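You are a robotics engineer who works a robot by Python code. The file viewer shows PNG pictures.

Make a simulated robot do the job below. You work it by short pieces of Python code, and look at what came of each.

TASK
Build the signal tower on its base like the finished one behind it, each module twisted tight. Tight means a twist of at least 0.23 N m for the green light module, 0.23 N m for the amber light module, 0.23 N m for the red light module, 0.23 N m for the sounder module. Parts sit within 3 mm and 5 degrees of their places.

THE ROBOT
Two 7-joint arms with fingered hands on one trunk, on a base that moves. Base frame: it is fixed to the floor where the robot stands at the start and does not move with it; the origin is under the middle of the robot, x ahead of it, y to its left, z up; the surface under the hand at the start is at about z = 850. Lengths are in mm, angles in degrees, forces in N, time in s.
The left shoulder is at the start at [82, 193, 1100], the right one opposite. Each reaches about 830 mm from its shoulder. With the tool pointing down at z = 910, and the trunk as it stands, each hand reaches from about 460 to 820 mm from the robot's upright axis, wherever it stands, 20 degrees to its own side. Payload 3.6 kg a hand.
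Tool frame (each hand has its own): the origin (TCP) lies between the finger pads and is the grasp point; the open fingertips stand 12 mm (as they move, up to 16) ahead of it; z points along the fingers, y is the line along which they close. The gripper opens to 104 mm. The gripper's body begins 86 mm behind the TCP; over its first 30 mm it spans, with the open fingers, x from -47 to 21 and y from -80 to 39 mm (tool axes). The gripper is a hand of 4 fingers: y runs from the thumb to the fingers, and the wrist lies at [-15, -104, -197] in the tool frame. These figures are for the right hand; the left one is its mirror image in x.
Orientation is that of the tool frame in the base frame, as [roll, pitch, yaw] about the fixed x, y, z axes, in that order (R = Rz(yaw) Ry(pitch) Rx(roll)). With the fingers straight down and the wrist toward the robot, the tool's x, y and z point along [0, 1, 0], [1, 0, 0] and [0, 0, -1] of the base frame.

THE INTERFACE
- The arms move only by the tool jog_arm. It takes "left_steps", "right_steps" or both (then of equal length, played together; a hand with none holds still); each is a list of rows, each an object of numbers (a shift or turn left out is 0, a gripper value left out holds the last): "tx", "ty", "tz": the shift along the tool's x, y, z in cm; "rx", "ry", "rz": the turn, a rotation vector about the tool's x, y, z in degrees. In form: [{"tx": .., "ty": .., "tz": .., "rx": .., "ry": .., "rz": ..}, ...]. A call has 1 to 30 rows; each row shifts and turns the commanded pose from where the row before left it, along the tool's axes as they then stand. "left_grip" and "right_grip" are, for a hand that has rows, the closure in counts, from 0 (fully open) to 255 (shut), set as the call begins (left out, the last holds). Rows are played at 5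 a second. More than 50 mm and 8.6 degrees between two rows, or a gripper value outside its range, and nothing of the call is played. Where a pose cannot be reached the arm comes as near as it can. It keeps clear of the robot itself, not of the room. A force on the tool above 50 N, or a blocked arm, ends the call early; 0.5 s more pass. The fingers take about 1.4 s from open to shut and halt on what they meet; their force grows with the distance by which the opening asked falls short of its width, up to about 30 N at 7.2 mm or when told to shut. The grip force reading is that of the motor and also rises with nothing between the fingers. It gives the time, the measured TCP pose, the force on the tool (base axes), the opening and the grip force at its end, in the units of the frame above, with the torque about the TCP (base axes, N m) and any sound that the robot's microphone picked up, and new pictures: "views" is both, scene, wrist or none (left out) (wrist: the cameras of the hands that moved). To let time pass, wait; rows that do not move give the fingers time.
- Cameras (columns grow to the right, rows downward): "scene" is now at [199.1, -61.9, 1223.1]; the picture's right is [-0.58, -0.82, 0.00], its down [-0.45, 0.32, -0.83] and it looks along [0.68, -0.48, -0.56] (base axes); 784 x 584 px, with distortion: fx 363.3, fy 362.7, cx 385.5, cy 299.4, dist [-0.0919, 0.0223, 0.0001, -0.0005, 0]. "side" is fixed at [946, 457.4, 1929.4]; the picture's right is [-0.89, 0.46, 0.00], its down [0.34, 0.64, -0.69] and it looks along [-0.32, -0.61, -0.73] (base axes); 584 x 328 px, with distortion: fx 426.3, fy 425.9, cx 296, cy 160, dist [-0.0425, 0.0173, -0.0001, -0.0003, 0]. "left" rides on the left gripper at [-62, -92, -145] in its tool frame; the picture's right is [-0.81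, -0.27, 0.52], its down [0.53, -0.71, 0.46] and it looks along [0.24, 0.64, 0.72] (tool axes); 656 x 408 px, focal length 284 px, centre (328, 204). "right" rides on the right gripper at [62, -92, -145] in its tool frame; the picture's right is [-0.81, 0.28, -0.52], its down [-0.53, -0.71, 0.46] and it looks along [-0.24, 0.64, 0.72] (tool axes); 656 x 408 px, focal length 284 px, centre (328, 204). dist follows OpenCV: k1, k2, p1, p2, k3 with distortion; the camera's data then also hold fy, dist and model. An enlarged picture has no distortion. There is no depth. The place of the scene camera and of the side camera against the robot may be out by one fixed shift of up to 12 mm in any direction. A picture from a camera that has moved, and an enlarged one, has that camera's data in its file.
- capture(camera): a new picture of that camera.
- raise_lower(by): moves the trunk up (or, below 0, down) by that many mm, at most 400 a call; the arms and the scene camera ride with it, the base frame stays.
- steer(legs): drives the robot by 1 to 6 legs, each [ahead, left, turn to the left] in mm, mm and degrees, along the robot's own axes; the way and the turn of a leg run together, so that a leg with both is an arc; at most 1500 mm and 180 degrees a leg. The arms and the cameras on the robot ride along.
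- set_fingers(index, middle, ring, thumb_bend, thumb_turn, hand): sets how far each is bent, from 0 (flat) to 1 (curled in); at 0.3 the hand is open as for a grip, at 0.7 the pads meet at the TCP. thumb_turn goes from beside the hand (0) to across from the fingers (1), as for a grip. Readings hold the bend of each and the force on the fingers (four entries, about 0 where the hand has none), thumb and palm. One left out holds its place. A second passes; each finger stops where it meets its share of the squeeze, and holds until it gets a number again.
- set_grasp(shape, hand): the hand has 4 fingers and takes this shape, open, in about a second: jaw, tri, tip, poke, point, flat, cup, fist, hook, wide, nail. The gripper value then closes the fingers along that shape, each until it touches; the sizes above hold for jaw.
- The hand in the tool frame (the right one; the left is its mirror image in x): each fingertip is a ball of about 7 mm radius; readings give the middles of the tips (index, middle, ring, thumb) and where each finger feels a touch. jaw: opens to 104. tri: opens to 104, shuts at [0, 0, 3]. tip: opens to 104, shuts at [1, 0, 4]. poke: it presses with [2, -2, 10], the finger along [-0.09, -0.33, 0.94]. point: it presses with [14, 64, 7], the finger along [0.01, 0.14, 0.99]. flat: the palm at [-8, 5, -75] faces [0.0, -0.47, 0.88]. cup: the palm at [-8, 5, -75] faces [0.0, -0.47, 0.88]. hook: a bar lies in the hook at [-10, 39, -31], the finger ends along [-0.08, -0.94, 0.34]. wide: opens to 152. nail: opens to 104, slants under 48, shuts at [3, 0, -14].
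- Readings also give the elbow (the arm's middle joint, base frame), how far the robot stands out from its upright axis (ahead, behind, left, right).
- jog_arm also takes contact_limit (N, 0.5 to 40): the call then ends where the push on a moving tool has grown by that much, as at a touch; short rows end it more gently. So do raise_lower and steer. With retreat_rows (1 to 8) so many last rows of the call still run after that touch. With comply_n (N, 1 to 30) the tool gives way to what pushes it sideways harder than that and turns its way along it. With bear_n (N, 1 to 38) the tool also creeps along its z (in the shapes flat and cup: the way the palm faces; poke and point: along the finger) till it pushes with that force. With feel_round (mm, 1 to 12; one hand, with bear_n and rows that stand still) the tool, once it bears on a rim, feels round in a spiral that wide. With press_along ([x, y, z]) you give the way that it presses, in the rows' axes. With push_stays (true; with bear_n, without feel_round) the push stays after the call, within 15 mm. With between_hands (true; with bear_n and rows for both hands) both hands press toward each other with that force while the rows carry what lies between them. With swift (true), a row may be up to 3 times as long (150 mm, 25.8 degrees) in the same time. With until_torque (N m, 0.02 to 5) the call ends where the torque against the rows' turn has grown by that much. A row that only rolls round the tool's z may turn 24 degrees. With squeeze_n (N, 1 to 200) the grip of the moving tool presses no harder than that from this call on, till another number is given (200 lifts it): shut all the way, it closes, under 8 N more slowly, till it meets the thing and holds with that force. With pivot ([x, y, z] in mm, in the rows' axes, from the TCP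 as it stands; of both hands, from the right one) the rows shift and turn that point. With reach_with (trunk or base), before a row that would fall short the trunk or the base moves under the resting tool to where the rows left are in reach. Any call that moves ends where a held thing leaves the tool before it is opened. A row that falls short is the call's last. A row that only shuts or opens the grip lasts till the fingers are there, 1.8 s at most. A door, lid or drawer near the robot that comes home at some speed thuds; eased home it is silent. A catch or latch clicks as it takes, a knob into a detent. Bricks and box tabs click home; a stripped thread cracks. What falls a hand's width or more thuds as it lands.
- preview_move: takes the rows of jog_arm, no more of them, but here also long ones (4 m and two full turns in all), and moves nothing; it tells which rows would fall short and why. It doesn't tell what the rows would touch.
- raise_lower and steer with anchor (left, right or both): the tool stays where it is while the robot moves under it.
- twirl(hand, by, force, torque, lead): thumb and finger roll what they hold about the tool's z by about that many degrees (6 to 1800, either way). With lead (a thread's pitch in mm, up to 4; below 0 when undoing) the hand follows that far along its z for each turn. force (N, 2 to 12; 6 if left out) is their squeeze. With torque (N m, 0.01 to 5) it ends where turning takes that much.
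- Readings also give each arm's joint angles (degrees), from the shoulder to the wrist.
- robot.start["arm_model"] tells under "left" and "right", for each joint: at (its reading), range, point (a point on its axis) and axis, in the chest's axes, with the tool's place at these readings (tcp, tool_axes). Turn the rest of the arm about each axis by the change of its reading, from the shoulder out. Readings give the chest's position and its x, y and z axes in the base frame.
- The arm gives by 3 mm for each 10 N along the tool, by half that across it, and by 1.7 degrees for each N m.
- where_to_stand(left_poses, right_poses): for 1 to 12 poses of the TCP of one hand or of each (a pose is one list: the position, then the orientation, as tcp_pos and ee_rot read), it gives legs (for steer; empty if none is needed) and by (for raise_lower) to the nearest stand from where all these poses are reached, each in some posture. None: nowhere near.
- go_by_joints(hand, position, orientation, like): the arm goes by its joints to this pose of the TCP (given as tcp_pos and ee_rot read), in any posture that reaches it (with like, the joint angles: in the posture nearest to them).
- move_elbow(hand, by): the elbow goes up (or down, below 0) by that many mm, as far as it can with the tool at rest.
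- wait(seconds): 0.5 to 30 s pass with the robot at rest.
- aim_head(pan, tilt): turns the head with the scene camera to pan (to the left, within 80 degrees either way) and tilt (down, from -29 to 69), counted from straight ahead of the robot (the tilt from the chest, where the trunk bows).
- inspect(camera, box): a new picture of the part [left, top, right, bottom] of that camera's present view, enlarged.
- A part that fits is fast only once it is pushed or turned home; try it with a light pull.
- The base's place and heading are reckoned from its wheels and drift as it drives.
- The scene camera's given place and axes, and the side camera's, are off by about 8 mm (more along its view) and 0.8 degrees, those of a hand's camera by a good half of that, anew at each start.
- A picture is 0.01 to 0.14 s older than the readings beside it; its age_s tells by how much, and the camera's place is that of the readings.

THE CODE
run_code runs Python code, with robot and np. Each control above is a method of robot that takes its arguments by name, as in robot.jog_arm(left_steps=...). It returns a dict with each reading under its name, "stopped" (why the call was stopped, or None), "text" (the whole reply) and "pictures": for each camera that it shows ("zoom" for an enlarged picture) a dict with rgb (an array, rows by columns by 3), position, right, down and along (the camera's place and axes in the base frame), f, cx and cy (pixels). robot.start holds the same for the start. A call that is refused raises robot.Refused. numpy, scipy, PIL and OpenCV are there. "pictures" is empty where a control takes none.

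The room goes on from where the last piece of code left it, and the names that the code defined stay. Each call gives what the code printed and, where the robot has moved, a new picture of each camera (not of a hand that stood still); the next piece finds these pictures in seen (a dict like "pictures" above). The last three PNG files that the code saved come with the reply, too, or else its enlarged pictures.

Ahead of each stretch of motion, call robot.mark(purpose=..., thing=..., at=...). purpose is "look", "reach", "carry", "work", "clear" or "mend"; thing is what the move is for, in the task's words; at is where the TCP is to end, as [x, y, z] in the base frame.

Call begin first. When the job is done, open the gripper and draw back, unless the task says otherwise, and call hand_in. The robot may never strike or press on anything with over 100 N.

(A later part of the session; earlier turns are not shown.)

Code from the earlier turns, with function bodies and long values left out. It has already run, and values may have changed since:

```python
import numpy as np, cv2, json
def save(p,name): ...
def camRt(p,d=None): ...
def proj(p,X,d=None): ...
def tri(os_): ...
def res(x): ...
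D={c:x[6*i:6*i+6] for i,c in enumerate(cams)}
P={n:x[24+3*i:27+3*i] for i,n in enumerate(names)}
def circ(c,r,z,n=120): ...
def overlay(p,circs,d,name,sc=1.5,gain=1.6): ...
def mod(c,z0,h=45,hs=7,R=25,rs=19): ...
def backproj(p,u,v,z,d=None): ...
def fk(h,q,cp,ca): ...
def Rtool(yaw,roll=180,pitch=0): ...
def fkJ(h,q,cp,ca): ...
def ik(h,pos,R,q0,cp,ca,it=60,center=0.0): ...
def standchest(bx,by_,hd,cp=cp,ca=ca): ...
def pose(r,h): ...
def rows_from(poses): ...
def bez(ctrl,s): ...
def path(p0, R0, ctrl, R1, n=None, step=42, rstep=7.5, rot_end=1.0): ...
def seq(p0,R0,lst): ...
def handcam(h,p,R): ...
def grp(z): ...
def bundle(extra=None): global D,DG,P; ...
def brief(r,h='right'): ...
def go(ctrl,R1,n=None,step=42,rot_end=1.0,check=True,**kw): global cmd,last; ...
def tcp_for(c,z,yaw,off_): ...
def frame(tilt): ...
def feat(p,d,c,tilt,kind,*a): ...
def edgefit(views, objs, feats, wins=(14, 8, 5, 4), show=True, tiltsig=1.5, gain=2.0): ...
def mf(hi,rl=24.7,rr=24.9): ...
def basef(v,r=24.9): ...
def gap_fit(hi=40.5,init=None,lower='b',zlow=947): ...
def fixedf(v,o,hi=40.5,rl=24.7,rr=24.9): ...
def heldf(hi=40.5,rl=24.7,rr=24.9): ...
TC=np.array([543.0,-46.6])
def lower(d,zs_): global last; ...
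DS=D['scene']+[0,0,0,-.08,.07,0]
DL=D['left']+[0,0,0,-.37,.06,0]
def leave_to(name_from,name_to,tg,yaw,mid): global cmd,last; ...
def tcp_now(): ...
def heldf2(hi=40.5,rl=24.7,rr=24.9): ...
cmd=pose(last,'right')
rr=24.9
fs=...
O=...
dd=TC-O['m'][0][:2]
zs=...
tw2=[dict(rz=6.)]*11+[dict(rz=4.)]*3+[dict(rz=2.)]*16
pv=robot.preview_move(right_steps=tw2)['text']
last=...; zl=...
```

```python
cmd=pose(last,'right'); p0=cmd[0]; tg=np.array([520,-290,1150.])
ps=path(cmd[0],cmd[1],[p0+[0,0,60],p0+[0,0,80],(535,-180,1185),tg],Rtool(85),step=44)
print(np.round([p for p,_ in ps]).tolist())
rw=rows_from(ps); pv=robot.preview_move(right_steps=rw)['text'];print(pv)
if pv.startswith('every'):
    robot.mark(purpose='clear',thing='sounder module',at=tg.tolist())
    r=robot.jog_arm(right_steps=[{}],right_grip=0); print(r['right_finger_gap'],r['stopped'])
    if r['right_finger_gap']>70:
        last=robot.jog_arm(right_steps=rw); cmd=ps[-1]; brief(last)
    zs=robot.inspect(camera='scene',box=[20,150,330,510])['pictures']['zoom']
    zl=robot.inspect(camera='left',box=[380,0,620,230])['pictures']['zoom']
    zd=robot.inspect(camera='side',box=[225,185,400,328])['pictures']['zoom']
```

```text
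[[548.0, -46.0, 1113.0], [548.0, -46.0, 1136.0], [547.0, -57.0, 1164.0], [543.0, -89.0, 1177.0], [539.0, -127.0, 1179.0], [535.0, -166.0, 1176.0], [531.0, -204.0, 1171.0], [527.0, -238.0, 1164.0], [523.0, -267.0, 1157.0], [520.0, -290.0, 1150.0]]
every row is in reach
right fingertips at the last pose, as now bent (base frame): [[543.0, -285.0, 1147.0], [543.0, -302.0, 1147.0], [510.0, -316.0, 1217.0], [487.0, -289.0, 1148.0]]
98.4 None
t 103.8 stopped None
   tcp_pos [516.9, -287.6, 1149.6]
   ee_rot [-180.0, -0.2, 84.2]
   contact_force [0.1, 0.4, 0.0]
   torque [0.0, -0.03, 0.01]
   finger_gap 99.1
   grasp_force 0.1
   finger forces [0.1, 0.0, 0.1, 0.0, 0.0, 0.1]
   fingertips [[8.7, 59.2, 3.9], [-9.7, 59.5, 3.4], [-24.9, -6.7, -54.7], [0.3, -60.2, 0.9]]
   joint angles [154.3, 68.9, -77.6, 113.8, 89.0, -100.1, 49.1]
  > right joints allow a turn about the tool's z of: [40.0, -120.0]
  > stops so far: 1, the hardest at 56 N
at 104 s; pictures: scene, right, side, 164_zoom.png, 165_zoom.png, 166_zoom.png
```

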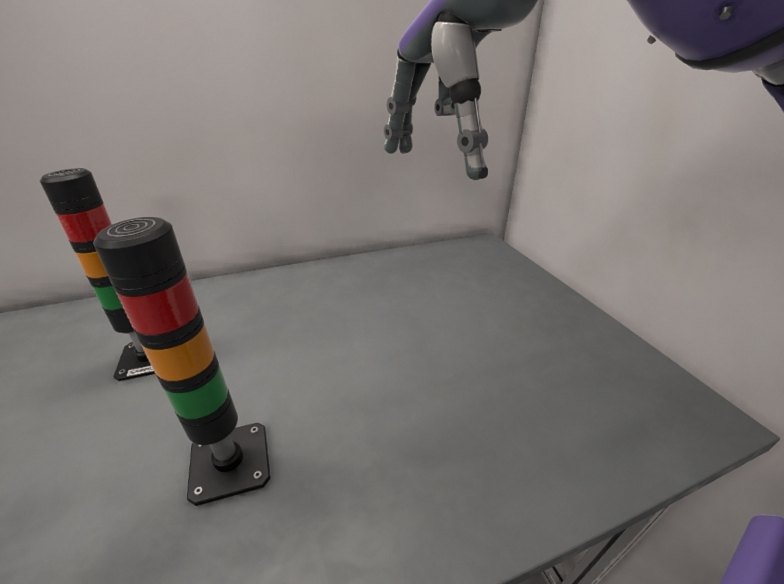

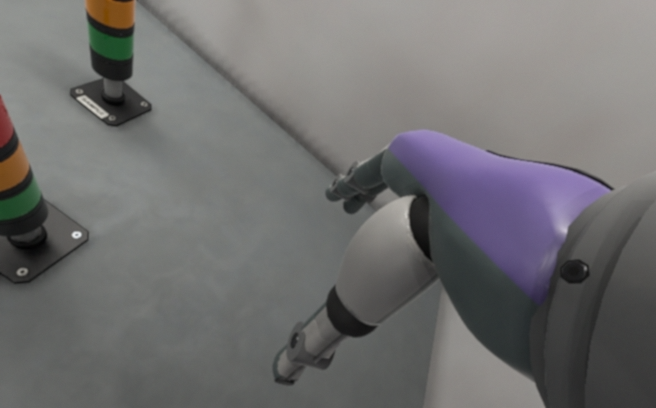

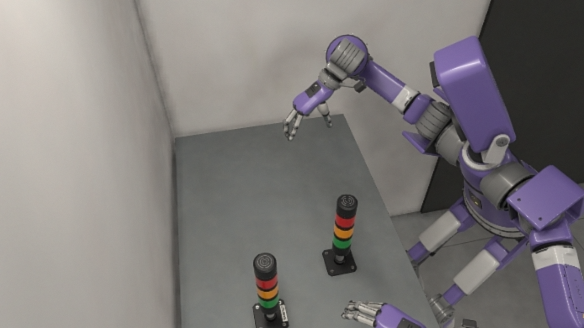

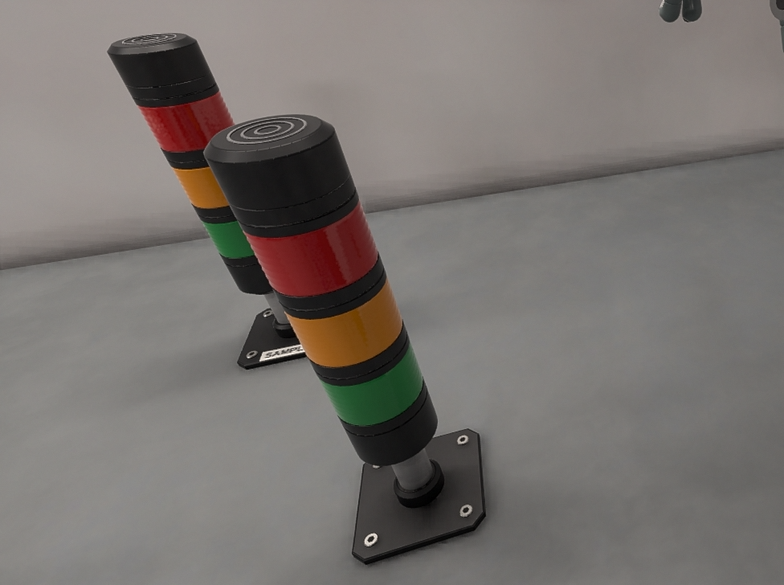

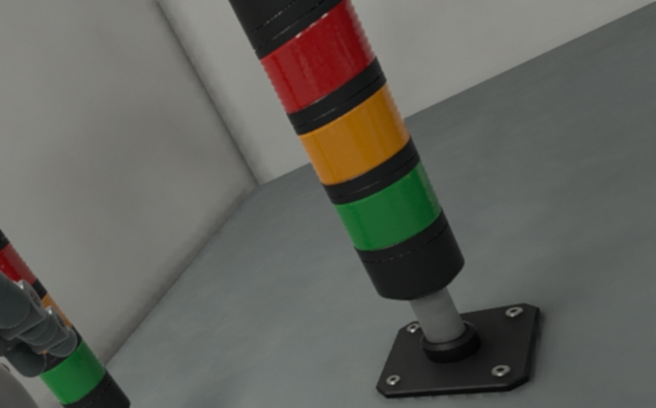

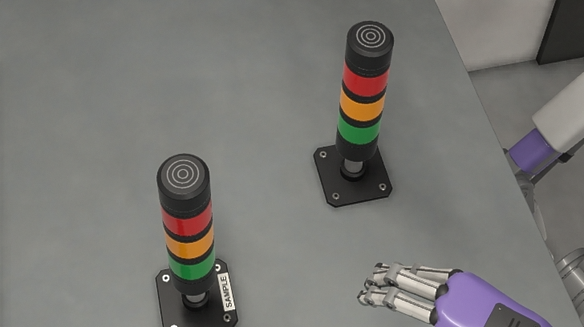

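```python
print('built top',tri([(zs,267,131,DS),(zd,371,36,D['side'])]).round(1),'base axis',TC)
print('sample top',tri([(zs,152,40,DS),(zd,183,174,D['side'])]).round(1),'at start',P['ST'].round(1))
```

```text
built top [ 542.6  -46.  1126.5] base axis [543.  -46.6]
sample top [ 785.9   10.1 1125.4] at start [ 785.7   10.5 1124.9]
at 104 s; pictures: none, as the robot has not moved
```

Request:
hand_in()

```text
Handed in.
```

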